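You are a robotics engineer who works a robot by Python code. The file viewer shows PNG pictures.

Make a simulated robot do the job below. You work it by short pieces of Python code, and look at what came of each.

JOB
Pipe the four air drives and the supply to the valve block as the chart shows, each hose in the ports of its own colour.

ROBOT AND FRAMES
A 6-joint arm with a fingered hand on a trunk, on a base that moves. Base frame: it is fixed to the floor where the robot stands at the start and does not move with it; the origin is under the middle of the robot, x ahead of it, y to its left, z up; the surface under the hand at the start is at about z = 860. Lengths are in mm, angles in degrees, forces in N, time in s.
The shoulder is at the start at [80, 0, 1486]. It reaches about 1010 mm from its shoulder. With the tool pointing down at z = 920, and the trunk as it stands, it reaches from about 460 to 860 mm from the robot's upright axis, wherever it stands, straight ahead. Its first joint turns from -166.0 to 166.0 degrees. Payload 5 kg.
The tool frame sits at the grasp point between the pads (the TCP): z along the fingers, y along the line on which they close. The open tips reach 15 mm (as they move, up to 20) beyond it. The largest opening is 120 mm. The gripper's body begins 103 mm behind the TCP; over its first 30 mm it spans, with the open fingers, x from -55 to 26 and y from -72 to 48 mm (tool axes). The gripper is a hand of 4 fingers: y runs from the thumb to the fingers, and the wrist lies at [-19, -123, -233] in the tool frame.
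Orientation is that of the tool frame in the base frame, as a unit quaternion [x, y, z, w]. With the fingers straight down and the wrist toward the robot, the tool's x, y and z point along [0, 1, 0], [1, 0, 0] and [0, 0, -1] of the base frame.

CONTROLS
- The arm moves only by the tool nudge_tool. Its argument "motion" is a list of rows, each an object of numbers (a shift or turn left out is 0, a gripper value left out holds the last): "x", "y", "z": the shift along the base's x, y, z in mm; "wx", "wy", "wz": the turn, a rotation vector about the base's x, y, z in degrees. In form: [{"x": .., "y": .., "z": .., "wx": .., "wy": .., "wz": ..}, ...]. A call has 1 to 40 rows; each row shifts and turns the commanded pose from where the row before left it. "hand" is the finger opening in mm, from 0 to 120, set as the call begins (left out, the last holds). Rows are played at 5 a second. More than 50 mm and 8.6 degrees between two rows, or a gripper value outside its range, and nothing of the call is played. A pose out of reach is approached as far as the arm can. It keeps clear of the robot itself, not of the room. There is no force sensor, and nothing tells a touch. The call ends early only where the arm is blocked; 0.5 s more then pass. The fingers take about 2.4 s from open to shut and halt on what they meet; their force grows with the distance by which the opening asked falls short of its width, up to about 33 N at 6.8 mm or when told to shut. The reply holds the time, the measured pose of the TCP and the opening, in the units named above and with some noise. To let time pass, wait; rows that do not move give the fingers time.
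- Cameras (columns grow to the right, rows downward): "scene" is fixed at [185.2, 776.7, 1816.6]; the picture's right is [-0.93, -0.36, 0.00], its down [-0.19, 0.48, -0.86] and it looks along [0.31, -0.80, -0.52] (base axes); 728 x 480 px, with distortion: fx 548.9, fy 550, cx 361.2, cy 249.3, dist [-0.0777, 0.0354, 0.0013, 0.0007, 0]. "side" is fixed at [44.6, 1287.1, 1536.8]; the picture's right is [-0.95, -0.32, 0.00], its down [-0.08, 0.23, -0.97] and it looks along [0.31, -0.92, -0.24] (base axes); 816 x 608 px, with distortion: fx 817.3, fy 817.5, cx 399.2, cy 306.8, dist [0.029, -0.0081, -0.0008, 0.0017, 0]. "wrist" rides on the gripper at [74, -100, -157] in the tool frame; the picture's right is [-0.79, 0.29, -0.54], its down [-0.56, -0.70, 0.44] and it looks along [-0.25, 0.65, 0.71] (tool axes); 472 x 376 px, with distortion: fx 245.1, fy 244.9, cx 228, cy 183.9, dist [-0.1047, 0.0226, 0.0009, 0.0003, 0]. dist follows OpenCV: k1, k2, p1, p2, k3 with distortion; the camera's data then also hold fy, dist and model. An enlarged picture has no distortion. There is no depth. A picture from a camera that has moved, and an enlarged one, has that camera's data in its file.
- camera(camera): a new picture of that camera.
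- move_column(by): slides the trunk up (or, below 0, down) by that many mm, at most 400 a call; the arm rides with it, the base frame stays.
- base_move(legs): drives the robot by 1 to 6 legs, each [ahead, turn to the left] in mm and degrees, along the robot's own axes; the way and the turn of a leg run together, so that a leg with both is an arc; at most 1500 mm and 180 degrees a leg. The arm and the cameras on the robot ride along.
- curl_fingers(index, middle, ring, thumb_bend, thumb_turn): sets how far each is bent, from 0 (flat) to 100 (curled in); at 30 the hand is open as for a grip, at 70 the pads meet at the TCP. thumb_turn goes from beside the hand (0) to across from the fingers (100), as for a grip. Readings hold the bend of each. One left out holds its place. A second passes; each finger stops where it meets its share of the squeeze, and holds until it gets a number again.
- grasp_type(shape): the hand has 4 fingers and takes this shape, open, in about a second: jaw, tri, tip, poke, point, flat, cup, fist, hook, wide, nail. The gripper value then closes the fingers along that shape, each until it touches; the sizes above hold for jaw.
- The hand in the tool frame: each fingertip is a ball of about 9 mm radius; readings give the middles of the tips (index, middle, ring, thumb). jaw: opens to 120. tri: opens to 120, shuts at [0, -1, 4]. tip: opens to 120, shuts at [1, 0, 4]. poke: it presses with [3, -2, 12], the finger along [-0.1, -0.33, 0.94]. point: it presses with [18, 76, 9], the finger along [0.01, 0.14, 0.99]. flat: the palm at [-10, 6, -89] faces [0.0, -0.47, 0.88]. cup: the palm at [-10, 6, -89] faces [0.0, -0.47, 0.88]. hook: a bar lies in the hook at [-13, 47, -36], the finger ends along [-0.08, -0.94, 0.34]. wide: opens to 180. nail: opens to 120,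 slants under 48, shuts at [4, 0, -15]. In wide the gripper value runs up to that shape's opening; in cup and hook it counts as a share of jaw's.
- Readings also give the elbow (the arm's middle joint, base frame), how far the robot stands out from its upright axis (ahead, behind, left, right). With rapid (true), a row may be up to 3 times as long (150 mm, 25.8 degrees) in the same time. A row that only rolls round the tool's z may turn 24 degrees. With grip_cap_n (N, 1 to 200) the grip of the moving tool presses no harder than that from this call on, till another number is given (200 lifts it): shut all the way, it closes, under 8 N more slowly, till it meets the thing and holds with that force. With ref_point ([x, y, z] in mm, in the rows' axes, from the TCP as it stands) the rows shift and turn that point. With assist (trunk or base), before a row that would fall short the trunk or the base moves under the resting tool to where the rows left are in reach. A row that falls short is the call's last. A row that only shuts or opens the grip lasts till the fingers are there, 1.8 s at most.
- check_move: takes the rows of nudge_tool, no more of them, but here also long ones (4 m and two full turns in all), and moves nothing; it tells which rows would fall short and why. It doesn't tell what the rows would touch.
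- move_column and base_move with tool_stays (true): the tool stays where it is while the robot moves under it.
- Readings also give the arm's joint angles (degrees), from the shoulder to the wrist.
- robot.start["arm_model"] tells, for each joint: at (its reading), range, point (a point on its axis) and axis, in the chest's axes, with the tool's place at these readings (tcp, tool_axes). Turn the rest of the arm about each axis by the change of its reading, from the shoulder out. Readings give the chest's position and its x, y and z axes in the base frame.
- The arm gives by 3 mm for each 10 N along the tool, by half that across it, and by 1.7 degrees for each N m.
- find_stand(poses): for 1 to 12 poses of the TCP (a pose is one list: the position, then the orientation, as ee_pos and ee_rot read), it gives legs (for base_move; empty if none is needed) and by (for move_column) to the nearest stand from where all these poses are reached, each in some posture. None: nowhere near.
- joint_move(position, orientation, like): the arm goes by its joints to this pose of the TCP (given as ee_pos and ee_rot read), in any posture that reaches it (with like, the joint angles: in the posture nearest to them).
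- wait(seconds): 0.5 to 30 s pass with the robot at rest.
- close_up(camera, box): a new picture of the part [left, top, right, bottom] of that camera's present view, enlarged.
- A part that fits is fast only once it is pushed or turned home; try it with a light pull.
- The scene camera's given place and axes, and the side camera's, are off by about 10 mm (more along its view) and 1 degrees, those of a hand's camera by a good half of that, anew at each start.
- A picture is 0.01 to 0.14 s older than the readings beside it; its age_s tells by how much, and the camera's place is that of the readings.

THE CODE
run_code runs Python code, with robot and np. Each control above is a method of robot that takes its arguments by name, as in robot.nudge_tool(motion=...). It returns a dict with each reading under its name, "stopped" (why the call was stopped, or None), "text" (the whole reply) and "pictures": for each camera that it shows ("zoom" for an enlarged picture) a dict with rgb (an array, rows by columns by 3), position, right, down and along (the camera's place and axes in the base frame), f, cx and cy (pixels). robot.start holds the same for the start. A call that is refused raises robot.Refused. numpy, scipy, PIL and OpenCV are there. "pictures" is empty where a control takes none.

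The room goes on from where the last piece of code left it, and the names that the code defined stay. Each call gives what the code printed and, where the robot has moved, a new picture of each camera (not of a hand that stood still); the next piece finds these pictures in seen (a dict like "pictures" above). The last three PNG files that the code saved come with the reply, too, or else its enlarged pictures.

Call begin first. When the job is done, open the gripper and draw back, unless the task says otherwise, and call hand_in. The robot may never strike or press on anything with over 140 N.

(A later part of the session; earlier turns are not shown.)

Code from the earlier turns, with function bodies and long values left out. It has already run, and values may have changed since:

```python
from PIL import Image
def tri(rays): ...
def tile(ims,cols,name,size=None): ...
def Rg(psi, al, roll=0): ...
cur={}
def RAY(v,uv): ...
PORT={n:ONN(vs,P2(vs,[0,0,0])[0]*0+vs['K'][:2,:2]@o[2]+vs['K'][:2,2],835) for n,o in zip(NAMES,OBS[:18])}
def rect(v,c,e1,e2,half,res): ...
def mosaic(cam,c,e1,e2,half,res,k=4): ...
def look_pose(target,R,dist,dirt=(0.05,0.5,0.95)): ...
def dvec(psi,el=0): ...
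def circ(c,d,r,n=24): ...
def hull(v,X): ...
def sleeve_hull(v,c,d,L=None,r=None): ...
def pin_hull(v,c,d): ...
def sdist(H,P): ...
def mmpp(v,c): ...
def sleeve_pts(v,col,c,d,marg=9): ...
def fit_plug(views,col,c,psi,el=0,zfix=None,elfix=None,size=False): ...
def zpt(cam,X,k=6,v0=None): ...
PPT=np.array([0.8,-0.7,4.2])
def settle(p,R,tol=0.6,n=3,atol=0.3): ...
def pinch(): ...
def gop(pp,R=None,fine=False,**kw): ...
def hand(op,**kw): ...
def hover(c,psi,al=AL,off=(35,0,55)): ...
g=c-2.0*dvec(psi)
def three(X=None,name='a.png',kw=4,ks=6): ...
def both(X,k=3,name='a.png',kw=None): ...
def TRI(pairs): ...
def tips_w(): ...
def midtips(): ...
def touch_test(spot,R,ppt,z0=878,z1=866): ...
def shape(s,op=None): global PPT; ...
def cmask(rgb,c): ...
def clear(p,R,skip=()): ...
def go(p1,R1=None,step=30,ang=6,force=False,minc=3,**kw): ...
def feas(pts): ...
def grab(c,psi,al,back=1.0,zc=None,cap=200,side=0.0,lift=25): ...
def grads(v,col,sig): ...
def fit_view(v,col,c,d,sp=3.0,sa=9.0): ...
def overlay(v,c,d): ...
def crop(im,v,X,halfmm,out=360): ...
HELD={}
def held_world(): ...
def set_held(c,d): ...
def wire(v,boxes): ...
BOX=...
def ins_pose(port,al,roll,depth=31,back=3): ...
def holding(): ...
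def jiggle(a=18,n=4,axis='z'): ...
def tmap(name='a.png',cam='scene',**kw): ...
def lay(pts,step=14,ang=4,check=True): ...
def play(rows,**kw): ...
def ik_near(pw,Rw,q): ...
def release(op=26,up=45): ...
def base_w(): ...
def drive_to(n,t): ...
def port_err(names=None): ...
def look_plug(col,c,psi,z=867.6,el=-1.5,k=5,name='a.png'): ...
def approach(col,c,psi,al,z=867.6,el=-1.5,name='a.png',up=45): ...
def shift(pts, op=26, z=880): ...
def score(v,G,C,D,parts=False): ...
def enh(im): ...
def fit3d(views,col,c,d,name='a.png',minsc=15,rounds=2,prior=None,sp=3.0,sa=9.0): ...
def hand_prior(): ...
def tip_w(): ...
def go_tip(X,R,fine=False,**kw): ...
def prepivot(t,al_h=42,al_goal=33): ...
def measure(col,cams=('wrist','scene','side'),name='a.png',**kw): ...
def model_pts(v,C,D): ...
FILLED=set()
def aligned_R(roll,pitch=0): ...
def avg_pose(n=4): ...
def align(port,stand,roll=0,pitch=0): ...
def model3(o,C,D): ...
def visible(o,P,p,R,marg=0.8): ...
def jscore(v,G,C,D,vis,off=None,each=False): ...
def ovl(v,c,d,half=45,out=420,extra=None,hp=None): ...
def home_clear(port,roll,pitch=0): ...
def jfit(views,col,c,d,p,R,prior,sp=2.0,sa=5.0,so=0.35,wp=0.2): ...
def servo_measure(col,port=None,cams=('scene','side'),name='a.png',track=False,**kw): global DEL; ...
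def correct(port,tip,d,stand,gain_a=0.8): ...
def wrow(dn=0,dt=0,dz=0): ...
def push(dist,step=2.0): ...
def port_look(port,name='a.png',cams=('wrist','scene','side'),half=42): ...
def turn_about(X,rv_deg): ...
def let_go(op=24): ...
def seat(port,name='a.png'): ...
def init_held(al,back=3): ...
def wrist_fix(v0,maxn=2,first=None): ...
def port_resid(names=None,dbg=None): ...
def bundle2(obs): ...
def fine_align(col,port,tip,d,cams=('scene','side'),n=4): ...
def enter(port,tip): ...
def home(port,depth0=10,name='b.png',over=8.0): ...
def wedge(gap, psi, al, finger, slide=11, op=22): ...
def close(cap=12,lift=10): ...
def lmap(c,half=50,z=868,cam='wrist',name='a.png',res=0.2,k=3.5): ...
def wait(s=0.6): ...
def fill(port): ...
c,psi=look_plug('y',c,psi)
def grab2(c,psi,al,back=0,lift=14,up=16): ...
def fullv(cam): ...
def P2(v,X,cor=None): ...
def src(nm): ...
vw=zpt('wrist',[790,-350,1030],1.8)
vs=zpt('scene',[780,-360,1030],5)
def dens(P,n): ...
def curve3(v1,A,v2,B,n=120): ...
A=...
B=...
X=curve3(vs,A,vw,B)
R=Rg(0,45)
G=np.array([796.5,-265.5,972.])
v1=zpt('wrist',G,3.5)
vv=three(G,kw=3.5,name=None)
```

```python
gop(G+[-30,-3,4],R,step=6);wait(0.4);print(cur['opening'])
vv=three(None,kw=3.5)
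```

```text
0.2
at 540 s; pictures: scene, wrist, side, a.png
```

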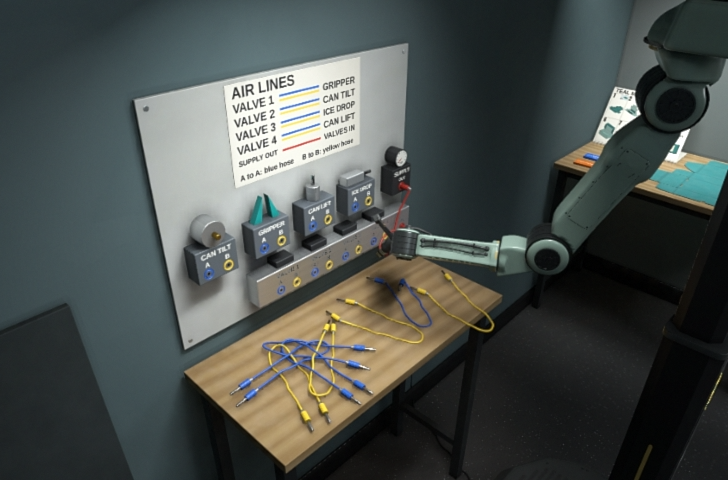

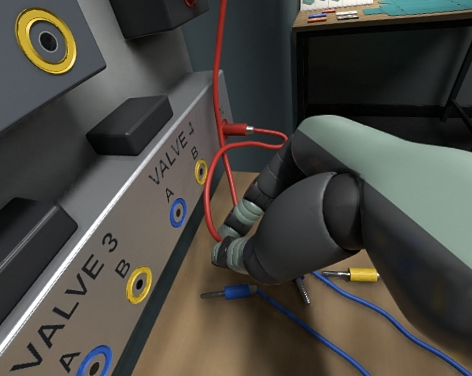

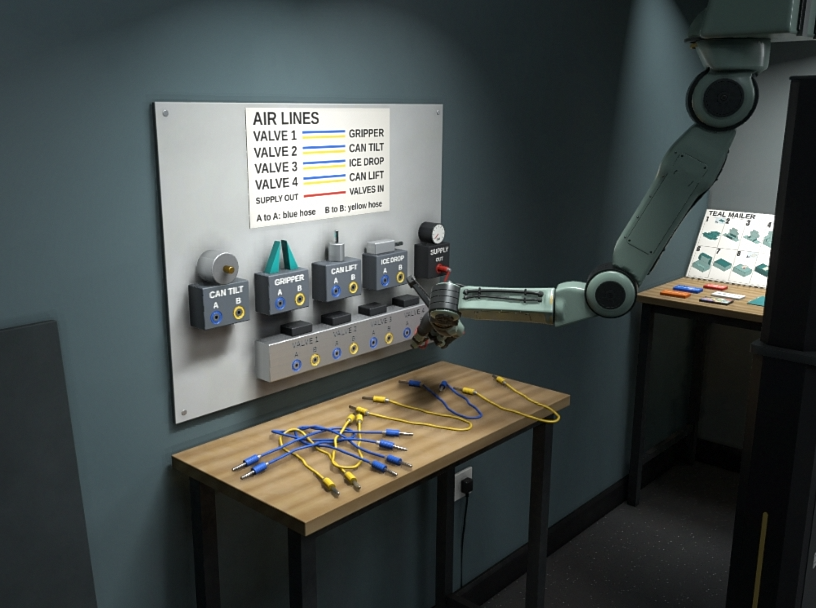

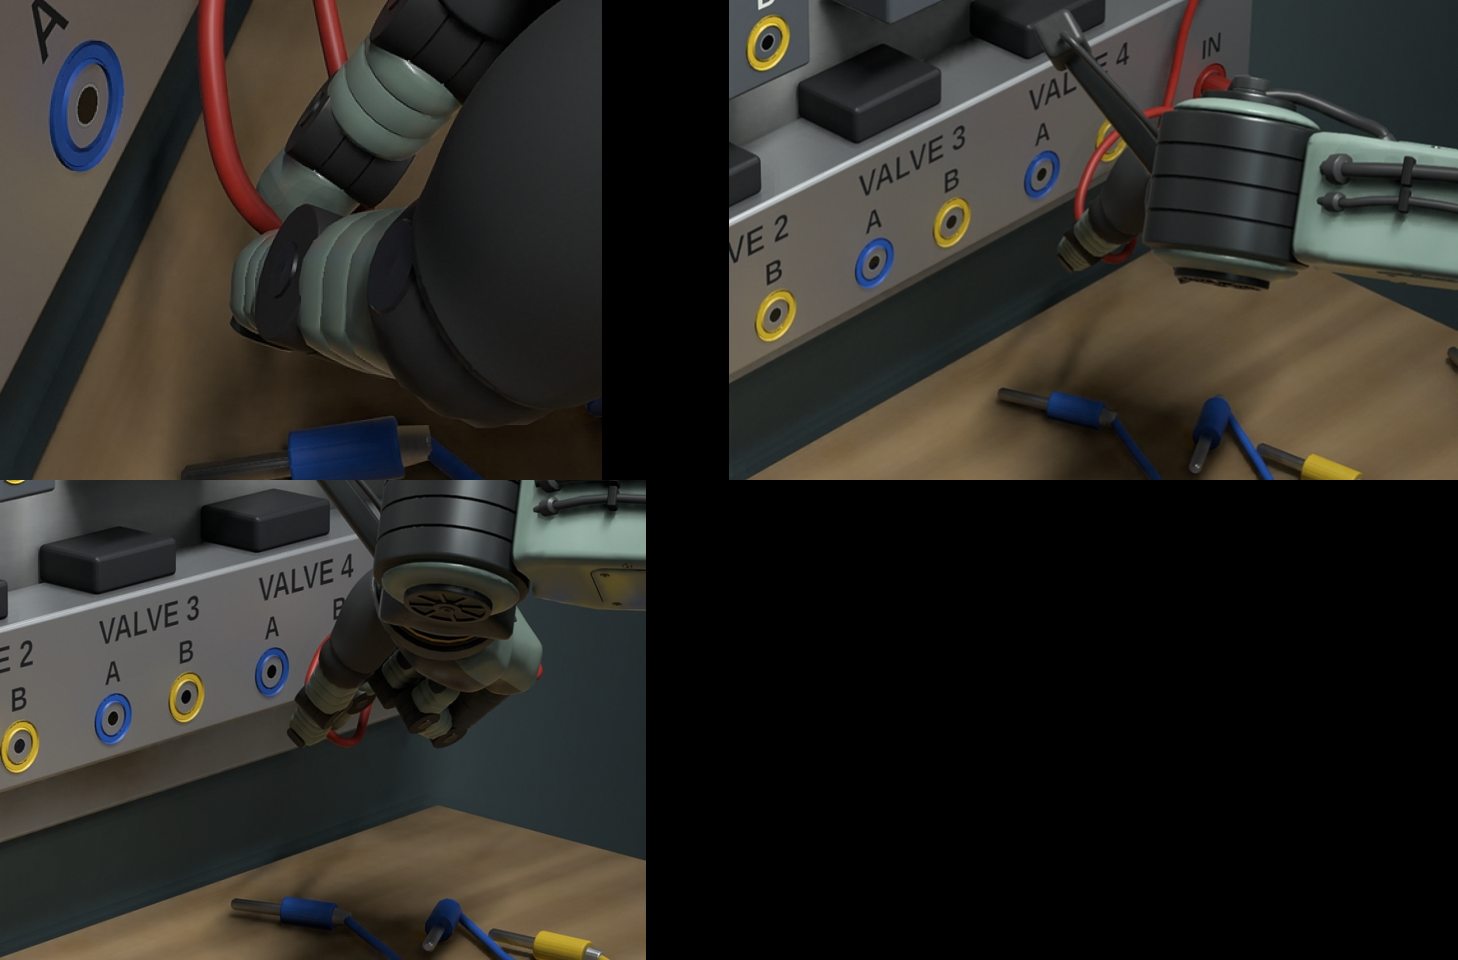

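```python
def arcp(th,r=150,z=1000): return np.array([777+r*np.cos(np.radians(th)),-405+r*np.sin(np.radians(th)),z])
W_=[(arcp(115,145,985),Rg(20,42)),(arcp(145,150,1000),Rg(45,36)),(arcp(180,155,1005),Rg(75,30))]
feas(W_+[(arcp(215,155,1005),Rg(105,22)),(arcp(245,150,1005),Rg(130,15))])
lay(W_,step=12,ang=4);wait(0.4);print(cur['opening'])
both([720,-400,1040],3.5)
```

```text
[ 716. -274.  985.] margin 22 jump 7 [-21.   4.   0.  92. -43. -63. 114.] (78.0, 'iPIP', 'valve')
[ 654. -319. 1000.] margin 12 jump 11 [ -4.  -6.   0. 109. -10. -54.  64.] (93.2, 'iPIP', 'plugIN')
[ 622. -405. 1005.] margin 11 jump 12 [ 22.  -1.   0. 107.  30. -70.   2.] (104.0, 'iPIP', 'plugIN')
[ 650. -494. 1005.] margin 20 jump 7 [ 31.  19.   0.  84.  40. -88. -35.] (103.0, 'iPIP', 'plugIN')
[ 714. -541. 1005.] margin 24 jump 8 [ 30.  40.   0.  51.  40. -90. -65.] (63.6, 'rMCP', 'wall')
0.2
at 545 s; pictures: scene, wrist, side, a.png
```

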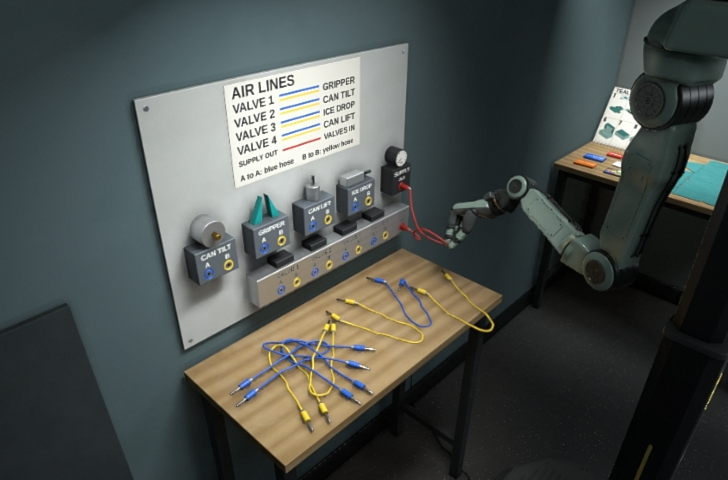

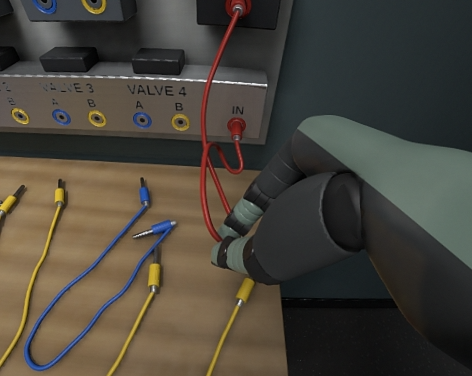

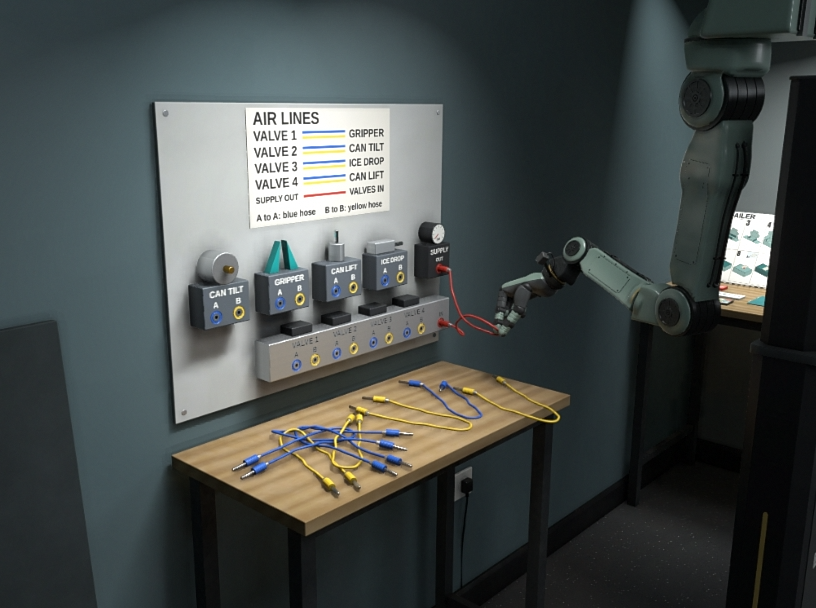

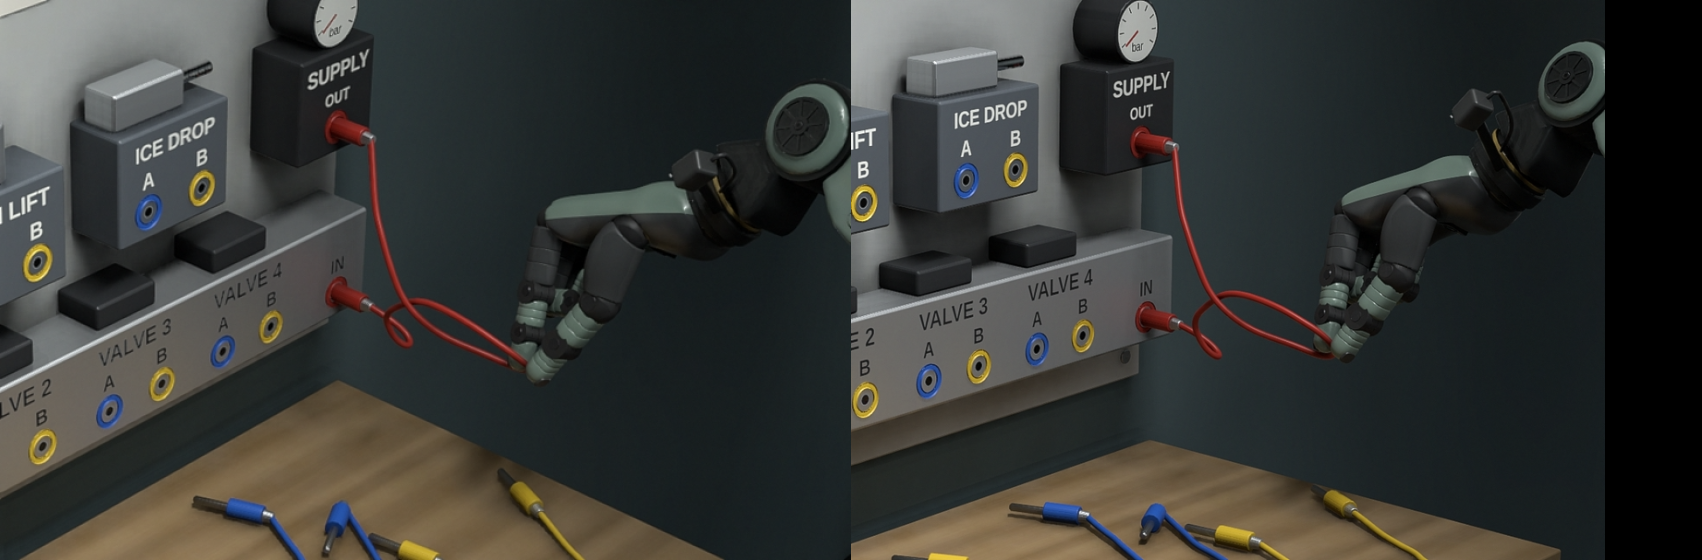

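```python
W_=[(arcp(215,155,1005),Rg(105,22)),(arcp(245,155,1000),Rg(130,15)),(arcp(268,160,990),Rg(145,10))]
feas(W_)
lay(W_,step=12,ang=4);wait(0.4);print(cur['opening'])
v1=both([760,-470,1040],3.5,name='b.png')
hand(34,grip_cap_n=200);play([wrow(-4,-3,12)]*6+[{}]);wait(1.5)
v2=both([760,-470,1040],3.5)
```

```text
[ 650. -494. 1005.] margin 20 jump 7 [ 31.  19.   0.  84.  40. -89. -35.] (103.5, 'iPIP', 'plugIN')
[ 711. -545. 1000.] margin 24 jump 9 [ 30.  40.   0.  50.  40. -90. -66.] (65.8, 'rMCP', 'wall')
[ 771. -565.  990.] margin -99 jump 999 [ 30.  47.   0.  36.  39. -86. -74.] (8.2, 'rMCP', 'wall')
Traceback (most recent call last):
  File "code99", line 3, in <module>
    lay(W_,step=12,ang=4);wait(0.4);print(cur['opening'])
    ~~~^^^^^^^^^^^^^^^^^^
  File "code39", line 7, in lay
    if mm<0.2 or jm>25 or cl[0]<min(3,clear(p0,R0)[0]-1): raise Exception('lay infeasible %s %s %s'%(mm,jm,cl))
                                                          ^^^^^^^^^^^^^^^^^^^^^^^^^^^^^^^^^^^^^^^^^^^^^^^^^^^^^
Exception: lay infeasible -99 999 (8.2, 'rMCP', 'wall')
at 545 s; pictures: none, as the robot has not moved
```

```python
W_=[(arcp(215,155,1005),Rg(100,24)),(arcp(245,155,1000),Rg(110,18)),(arcp(266,160,995),Rg(112,15))]
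feas(W_)
lay(W_,step=12,ang=4);wait(0.4);print(cur['opening'])
v1=both([760,-470,1040],3.5,name='b.png')
hand(34,grip_cap_n=200);play([wrow(-6,-3,12)]*6+[{}]);wait(1.5)
v2=both([760,-470,1040],3.5)
```

```text
[ 650. -494. 1005.] margin 20 jump 8 [ 32.  17.   0.  86.  40. -87. -30.] (105.7, 'iPIP', 'plugIN')
[ 711. -545. 1000.] margin 29 jump 8 [ 32.  32.   0.  64.  39. -84. -46.] (77.5, 'rMCP', 'wall')
[ 766. -565.  995.] margin 35 jump 11 [ 30.  43.   0.  44.  38. -75. -53.] (23.0, 'rMCP', 'wall')
0.2
opening 34.0 [0.0, 27.4, 5.7] [-0.1, -26.8, 3.2]
at 555 s; pictures: scene, wrist, side, b.png, a.png
```

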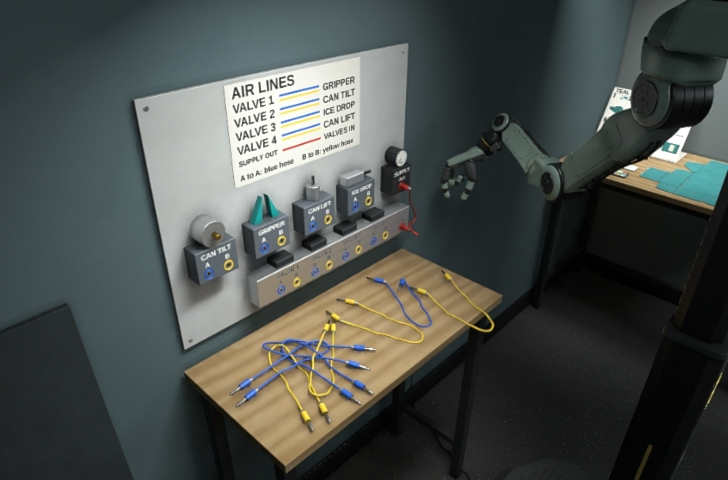

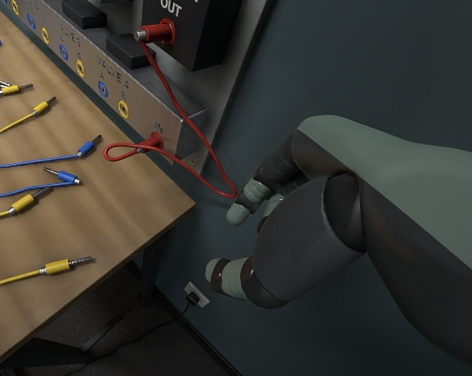

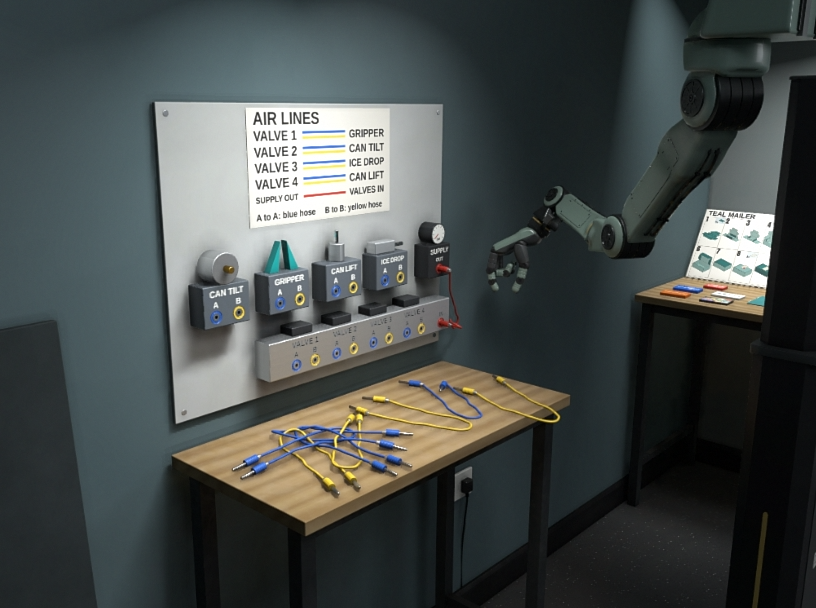

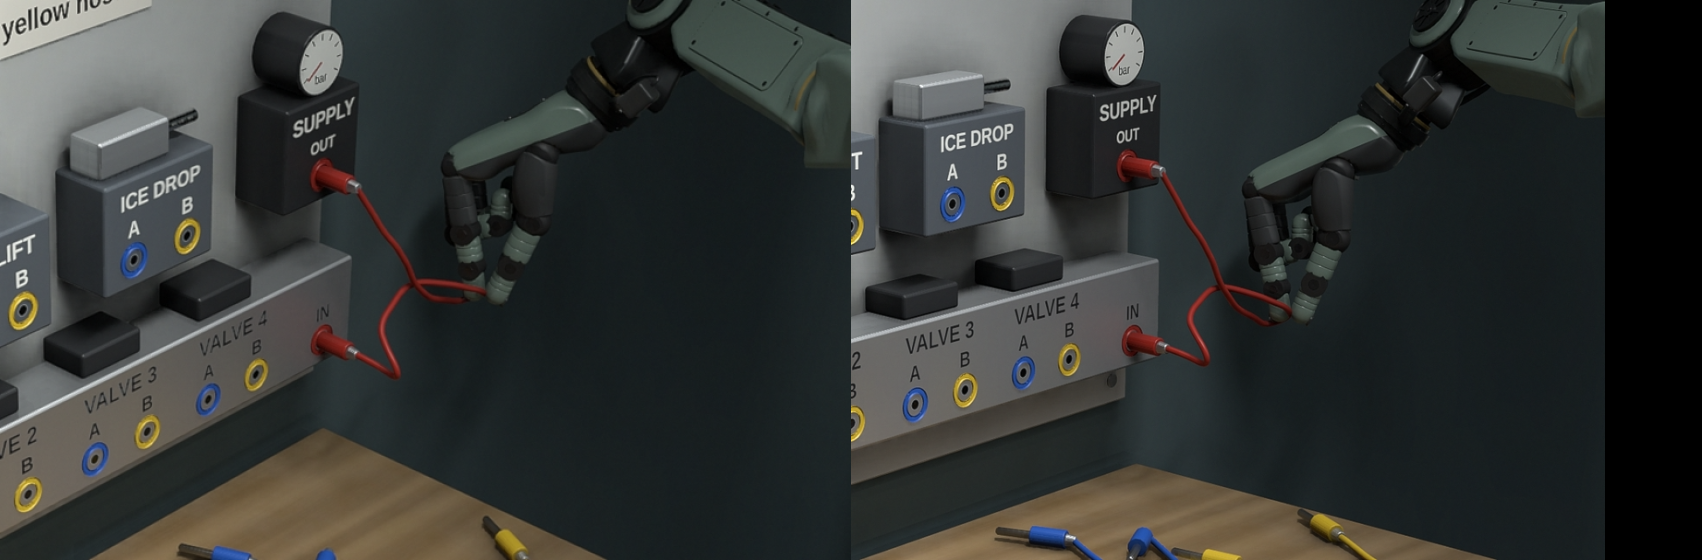

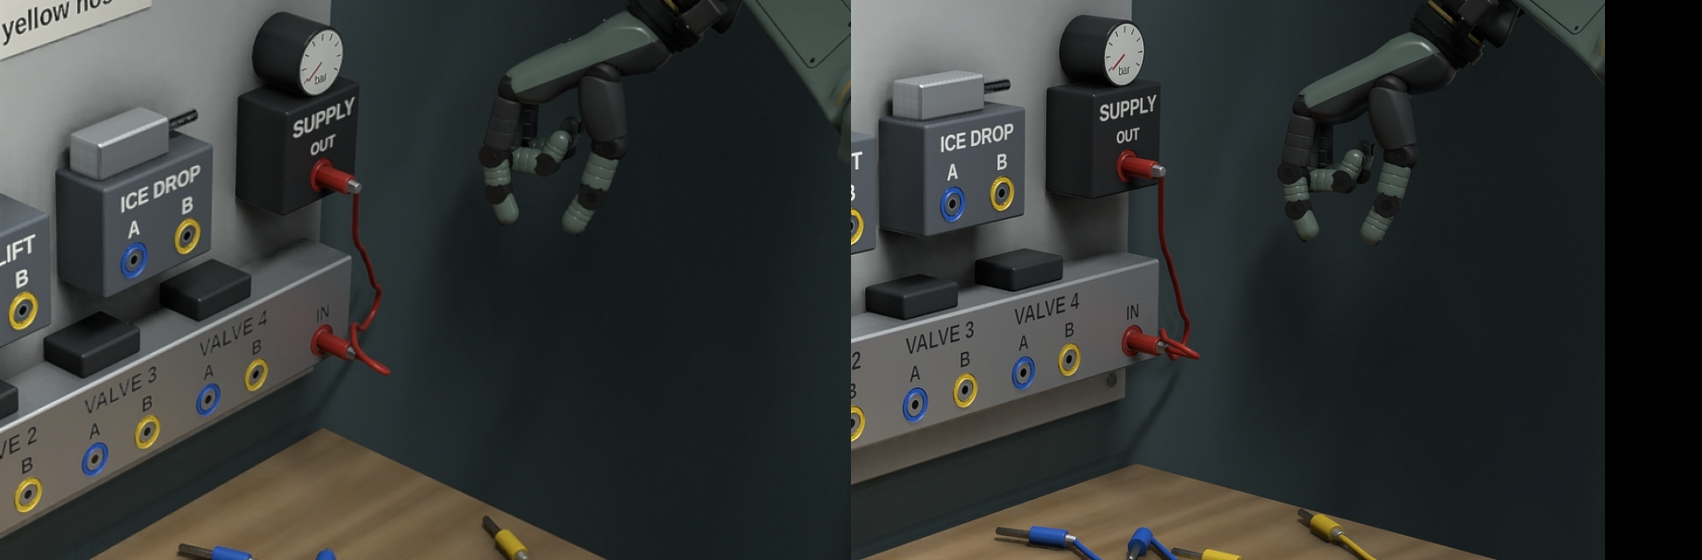

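```python
lay([([620,-480,1080],Rg(95,15)),([560,-380,1040],Rg(80,12))],step=25,ang=6)
shape('nail',26)
def scan(port,extra=(),als=(18,22,26),rolls=range(-15,31,5)):
    keep=dict(BOX);H=dict(HELD);F=set(FILLED)
    for e in extra: fill(e)
    print(port,extra)
    for al in als:
        init_held(al);print('  al',al,[(r,)+tuple(home_clear(port,r)) [:2] for r in rolls])
    BOX.clear();BOX.update(keep);HELD.update(H);FILLED.clear();FILLED.update(F)
scan('V4A');scan('V4B',['V4A']);scan('V4B');scan('V4A',['V4B'])
tmap(c=(650,-260),half=(260,260),res=0.55)
```

```text
opening 26.2 [4.1, 22.3, -15.0] [3.2, -22.5, -16.0]
V4A ()
  al 18 [(-15, -6.6, 'cam-11-1'), (-10, 5.6, 'cam-11-1'), (-5, -5.9, 'cam1-11'), (0, -7.0, 'cam-1-11'), (5, -7.0, 'cam-1-1-1'), (10, -7.0, 'cam-1-1-1'), (15, -7.0, 'cam-1-1-1'), (20, -7.0, 'cam-1-1-1'), (25, -7.0, 'cam-1-1-1'), (30, -7.0, 'cam-1-11')]
  al 22 [(-15, -5.9, 'cam-11-1'), (-10, 5.4, 'cam-11-1'), (-5, -1.4, 'cam-1-11'), (0, -7.0, 'cam-1-11'), (5, -7.0, 'cam-1-1-1'), (10, -7.0, 'cam-1-1-1'), (15, -7.0, 'cam-1-1-1'), (20, -7.0, 'cam-1-1-1'), (25, -7.0, 'cam-1-11'), (30, -7.0, 'cam-1-11')]
  al 26 [(-15, 4.2, 'cam-1-1-1'), (-10, 10.7, 'cam-11-1'), (-5, 1.6, 'cam-1-11'), (0, -0.6, 'cam-1-11'), (5, -0.6, 'cam-1-11'), (10, -0.6, 'cam-1-11'), (15, -0.6, 'cam-1-11'), (20, -0.6, 'cam-1-11'), (25, -0.6, 'cam-1-11'), (30, -0.6, 'cam-1-11')]
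V4B ['V4A']
  al 18 [(-15, -7.0, 'cam-1-1-1'), (-10, -7.0, 'cam-1-1-1'), (-5, -7.0, 'cam-1-1-1'), (0, -7.0, 'cam-1-1-1'), (5, -7.0, 'cam-1-1-1'), (10, -7.0, 'cam-1-1-1'), (15, -7.0, 'cam-1-1-1'), (20, -7.0, 'cam-11-1'), (25, -6.0, 'iPIP'), (30, -7.7, 'iPIP')]
  al 22 [(-15, -7.0, 'cam-1-1-1'), (-10, -7.0, 'cam-1-1-1'), (-5, -7.0, 'cam-1-1-1'), (0, -7.0, 'cam-1-1-1'), (5, -7.0, 'cam-1-1-1'), (10, -7.0, 'cam-1-1-1'), (15, -7.0, 'cam-1-1-1'), (20, -5.7, 'cam-11-1'), (25, -6.2, 'iPIP'), (30, -7.4, 'iPIP')]
  al 26 [(-15, -0.4, 'cam-1-11'), (-10, -0.4, 'cam-1-11'), (-5, -0.4, 'cam-1-11'), (0, -0.4, 'cam-1-11'), (5, -0.4, 'cam-1-11'), (10, -0.4, 'cam-1-11'), (15, -0.1, 'cam-1-11'), (20, -1.5, 'iPIP'), (25, -6.2, 'iPIP'), (30, -7.0, 'iPIP')]
V4B ()
  al 18 [(-15, -7.0, 'cam-1-1-1'), (-10, -7.0, 'cam-1-1-1'), (-5, -7.0, 'cam-1-1-1'), (0, -7.0, 'cam-1-1-1'), (5, -7.0, 'cam-1-1-1'), (10, -7.0, 'cam-1-1-1'), (15, -7.0, 'cam-1-1-1'), (20, -7.0, 'cam-11-1'), (25, -6.0, 'iPIP'), (30, -7.7, 'iPIP')]
  al 22 [(-15, -7.0, 'cam-1-1-1'), (-10, -7.0, 'cam-1-1-1'), (-5, -7.0, 'cam-1-1-1'), (0, -7.0, 'cam-1-1-1'), (5, -7.0, 'cam-1-1-1'), (10, -7.0, 'cam-1-1-1'), (15, -7.0, 'cam-1-1-1'), (20, -5.7, 'cam-11-1'), (25, -6.2, 'iPIP'), (30, -7.4, 'iPIP')]
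  al 26 [(-15, -0.4, 'cam-1-11'), (-10, -0.4, 'cam-1-11'), (-5, -0.4, 'cam-1-11'), (0, -0.4, 'cam-1-11'), (5, -0.4, 'cam-1-11'), (10, -0.4, 'cam-1-11'), (15, -0.1, 'cam-1-11'), (20, -1.5, 'iPIP'), (25, -6.2, 'iPIP'), (30, -7.0, 'iPIP')]
V4A ['V4B']
  al 18 [(-15, -6.6, 'cam-11-1'), (-10, 5.6, 'cam-11-1'), (-5, -5.9, 'cam1-11'), (0, -7.0, 'cam-1-11'), (5, -7.0, 'cam-1-1-1'), (10, -7.0, 'cam-1-1-1'), (15, -7.0, 'cam-1-1-1'), (20, -7.0, 'cam-1-1-1'), (25, -7.0, 'cam-1-1-1'), (30, -7.0, 'cam-1-11')]
  al 22 [(-15, -5.9, 'cam-11-1'), (-10, 5.4, 'cam-11-1'), (-5, -1.4, 'cam-1-11'), (0, -7.0, 'cam-1-11'), (5, -7.0, 'cam-1-1-1'), (10, -7.0, 'cam-1-1-1'), (15, -7.0, 'cam-1-1-1'), (20, -7.0, 'cam-1-1-1'), (25, -7.0, 'cam-1-11'), (30, -7.0, 'cam-1-11')]
  al 26 [(-15, 4.2, 'cam-1-1-1'), (-10, 10.7, 'cam-11-1'), (-5, 1.6, 'cam-1-11'), (0, -0.6, 'cam-1-11'), (5, -0.6, 'cam-1-11'), (10, -0.6, 'cam-1-11'), (15, -0.6, 'cam-1-11'), (20, -0.8, 'iPIP'), (25, -3.2, 'iPIP'), (30, -2.9, 'iPIP')]
at 562 s; pictures: scene, wrist, side, a.png
```

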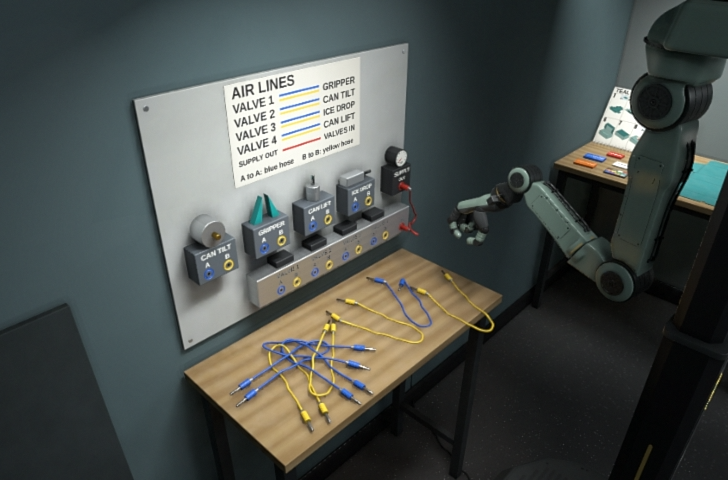

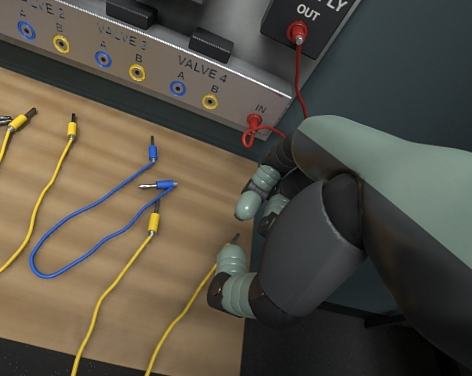

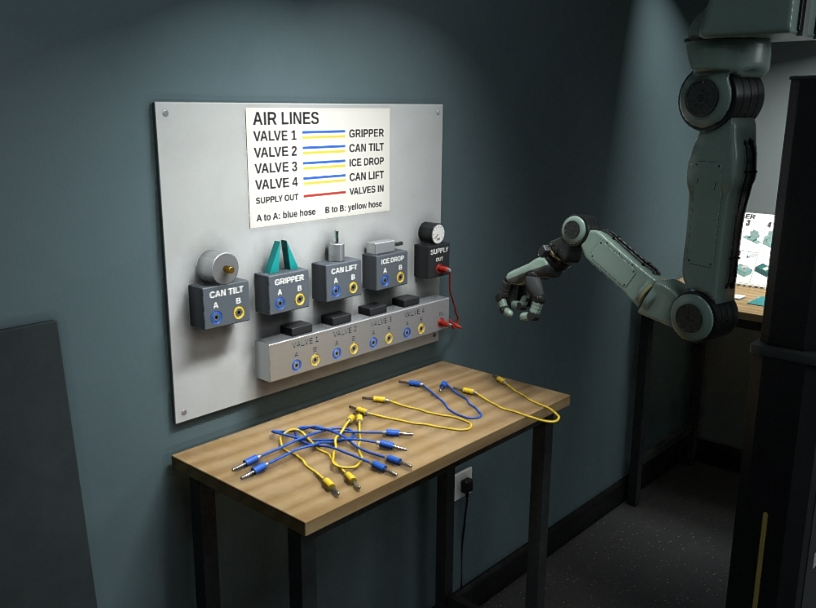

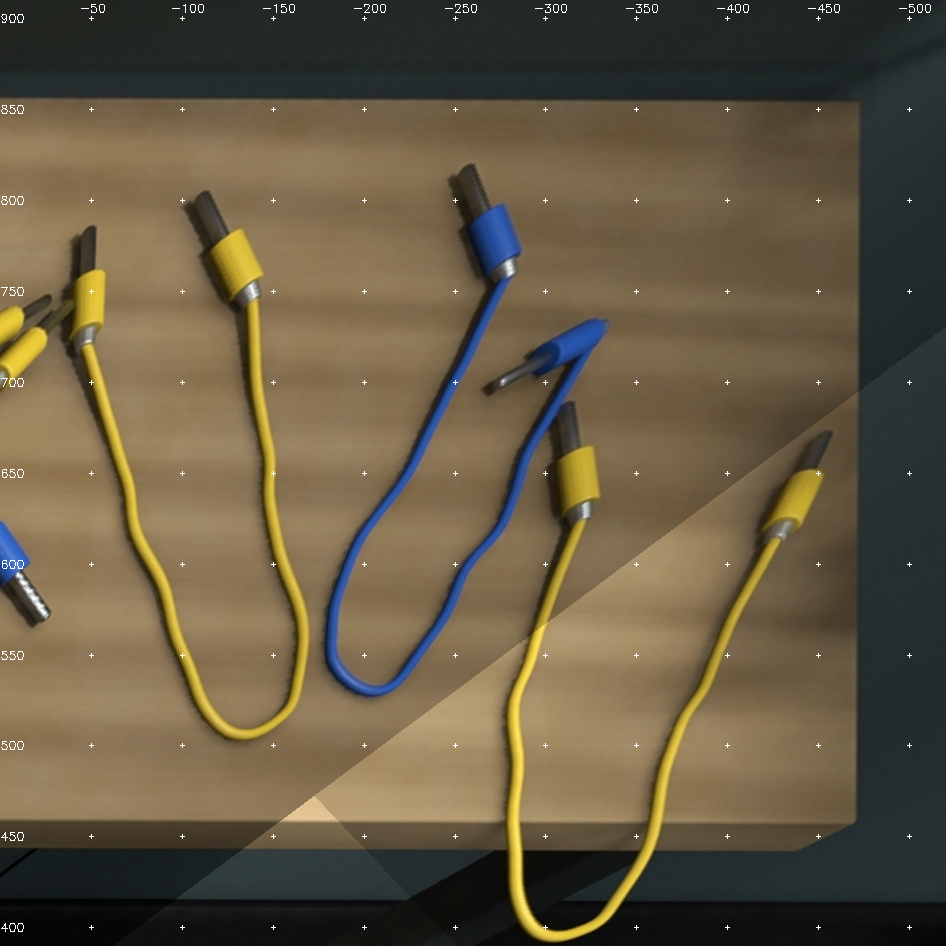

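```python
lay([([690,-300,960],Rg(40,15))],step=25,ang=6)
c,psi=approach('b',[778,-272],20,15)
R=Rg(psi,15);g=c-3*dvec(psi);g[2]=870;print(clear(g-R@PPT,R))
```

```text
plug [ 775.6 -271.   867.6   19.5   -1.5] err 1.16
Traceback (most recent call last):
  File "code102", line 2, in <module>
    c,psi=approach('b',[778,-272],20,15)
          ~~~~~~~~^^^^^^^^^^^^^^^^^^^^^^
  File "code49", line 11, in approach
    return look_plug(col,c,psi,z=z,el=el,name=name)
  File "code49", line 6, in look_plug
    assert e<0.8 and np.linalg.norm(x[:2]-np.array(c[:2]))<12,'doubtful fit'
           ^^^^^^^^^^^^^^^^^^^^^^^^^^^^^^^^^^^^^^^^^^^^^^^^^^
AssertionError: doubtful fit
at 567 s; pictures: scene, wrist, side, a.png
```

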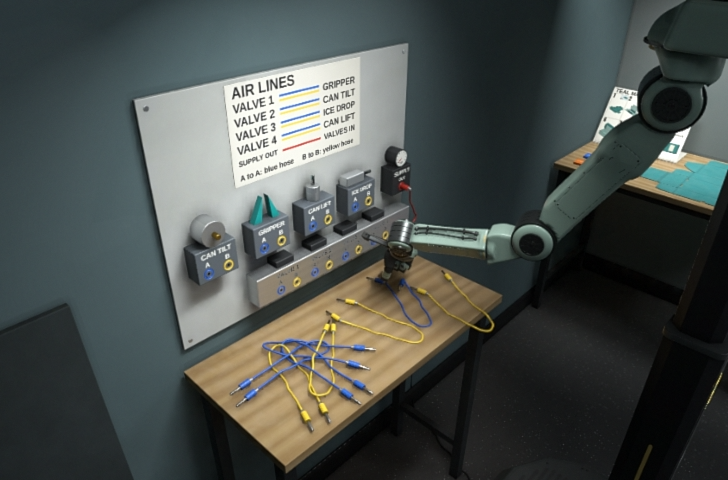

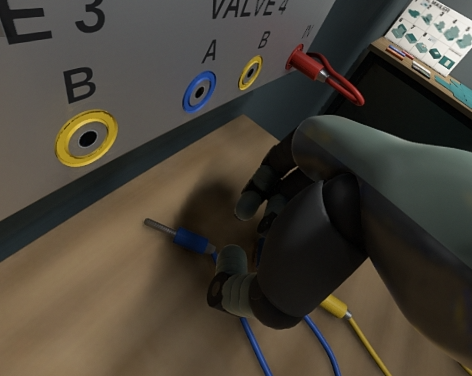

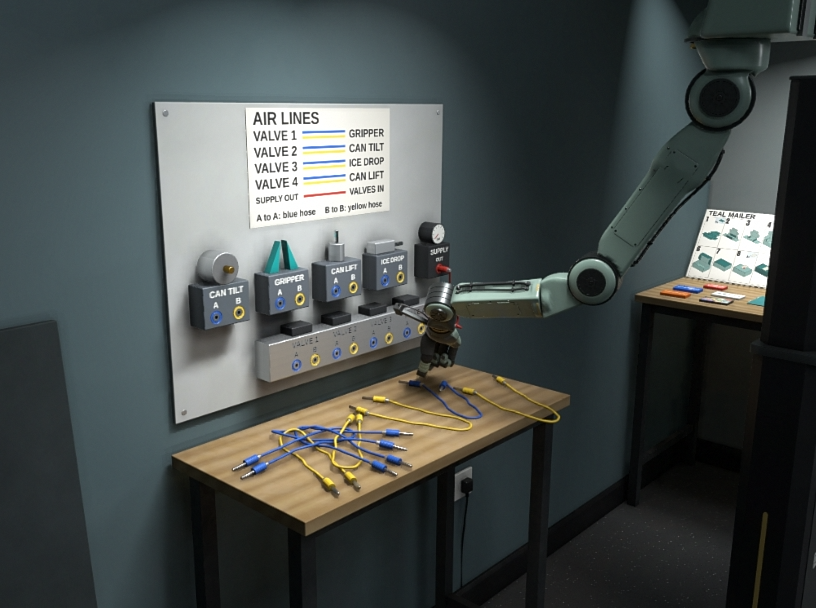

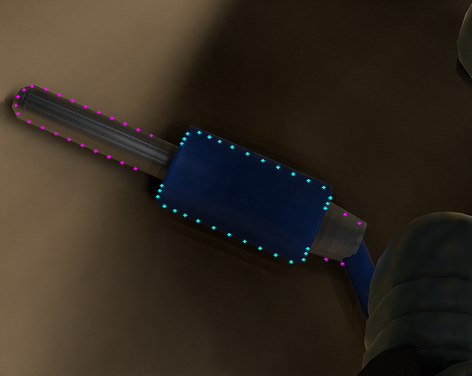

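```python
c=np.array([776.5,-271.8,867.6]);psi=19.5
R=Rg(psi,15);g=c-3*dvec(psi);g[2]=870;print(clear(g-R@PPT,R),clear(g+[0,0,24]-R@PPT,R,skip=('table',)))
grab(c,psi,15,back=3,lift=24);init_held(15)
three()
```

```text
(16.9, 'rPIP', 'table') (24.7, 'iMCP', 'valve')
down [-0.5  1.2 -0.6]
closed 8.1 [4.2, 11.6, -14.5] [3.1, -16.1, -17.6]
lifted 7.8 [4.2, 11.6, -14.5] [3.0, -16.0, -16.5]
at 577 s; pictures: scene, wrist, side, a.png
```

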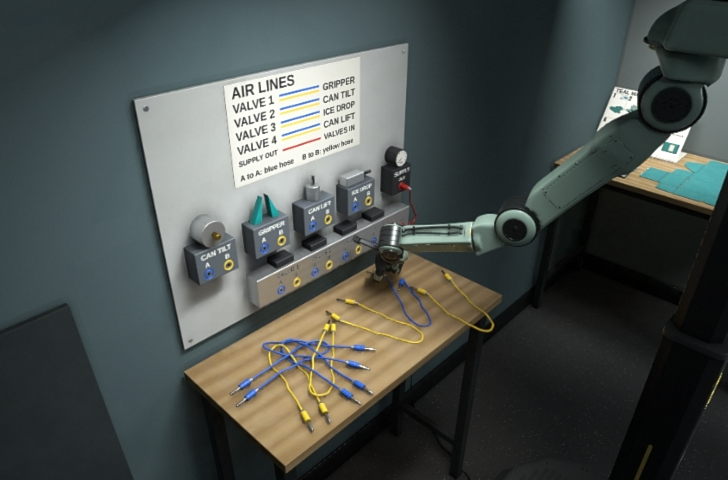

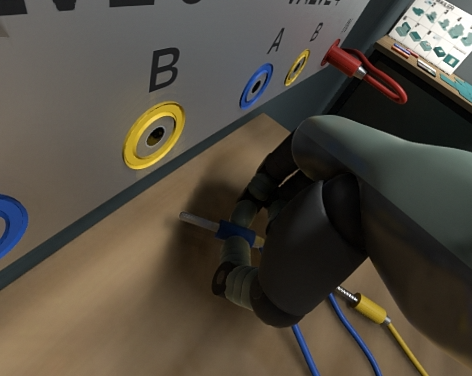

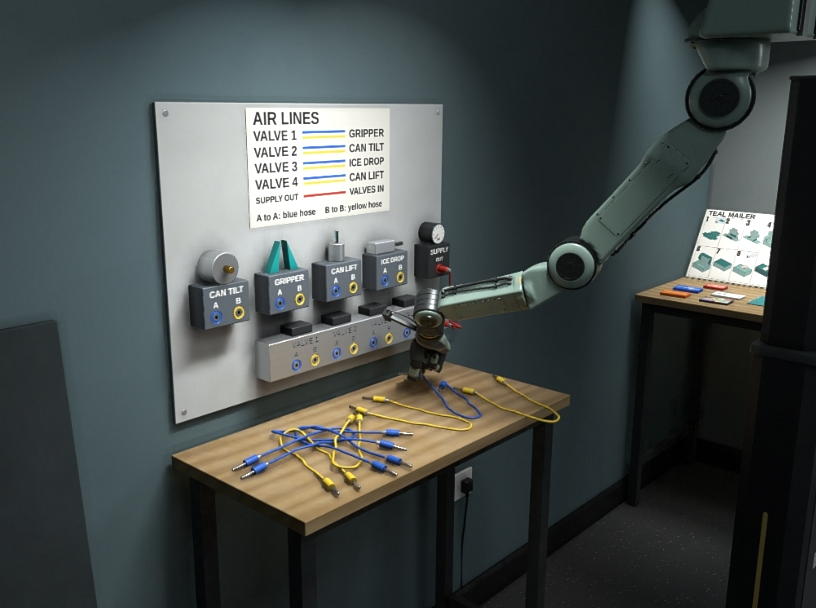

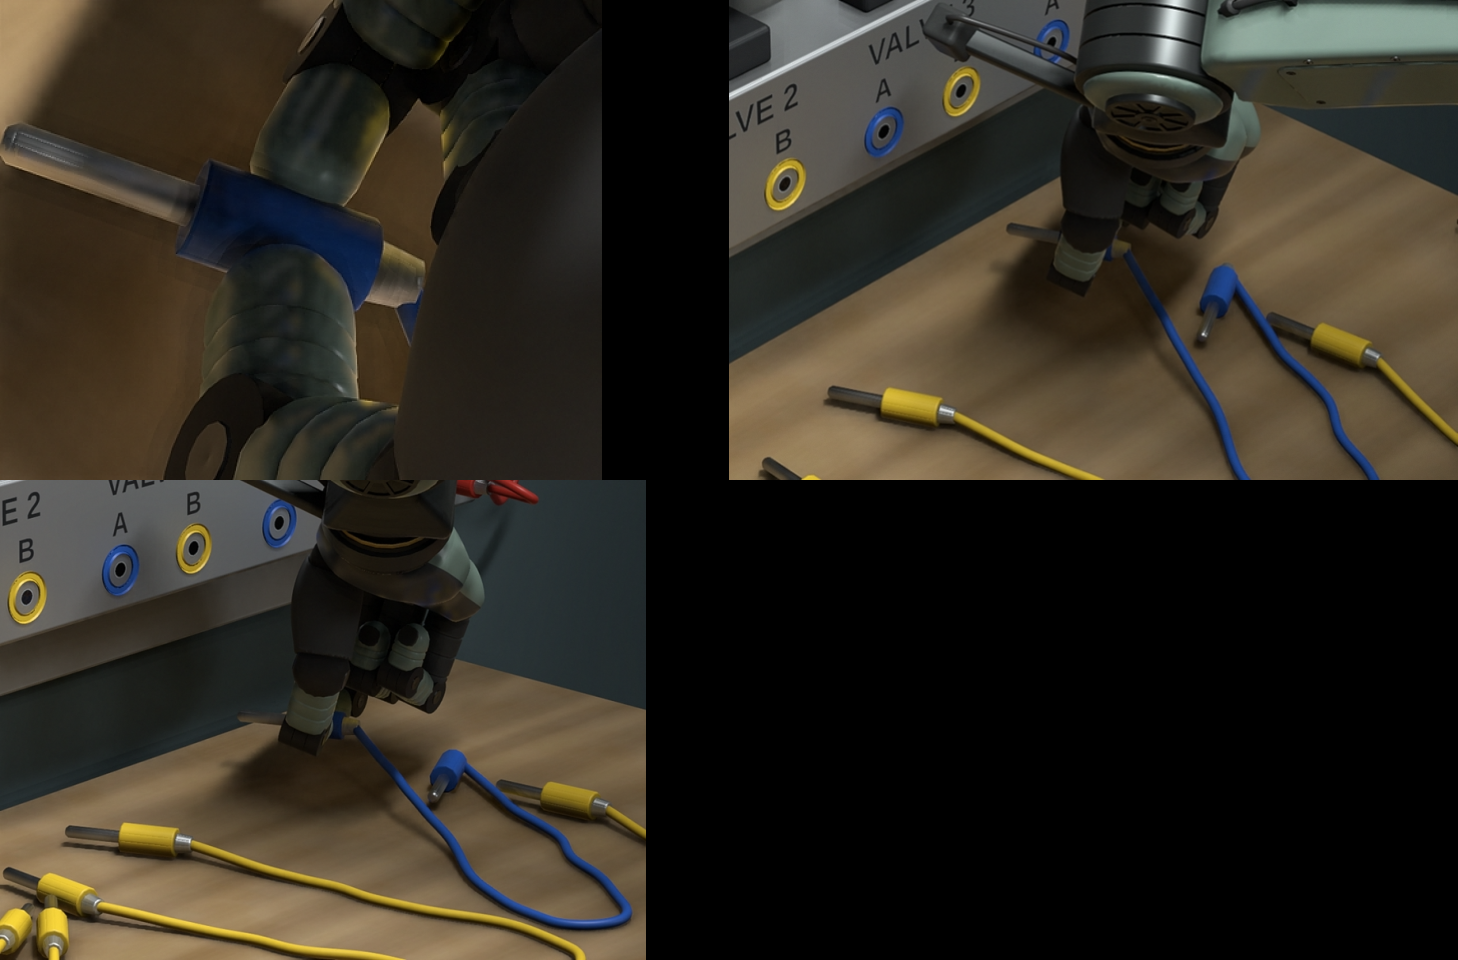

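```python
lay([([750,-270,930],Rg(8,30))],step=12)
v=prepivot(-265,al_h=42,al_goal=33)
p_='V4A';col='b'
go_tip(PORT[p_]+[-32,0,0],Rg(15,28,8),step=12,ang=4);wait(0.8)
tip,d,vv=servo_measure(col,p_,sp=2.5,sa=6)
print([(r,home_clear(p_,r)[:2]) for r in (-12,-10,-8,-5,0,5)])
Image.fromarray(v['rgb']).save('b.png')
```

```text
raise 20.9
del [ 0.2 -0.   0. ] ['V4A', 'V4B'] [('wr', 55, 0.67), ('sc', 40, 0.64), ('si', 43, 0.57)] off [ 0.3 -2.5  7.8] al 22.8 yaw 4.2
  tip-port [-29.4  -3.4   4.9] dir t 9.9 z 4.5
[(-12, (7.5, 'cam-11-1')), (-10, (10.7, 'cam-11-1')), (-8, (7.9, 'cam-1-11')), (-5, (0.5, 'cam-1-11')), (0, (-2.2, 'cam-1-11')), (5, (-2.2, 'cam-1-11'))]
at 590 s; pictures: scene, wrist, side, a.png, b.png
```

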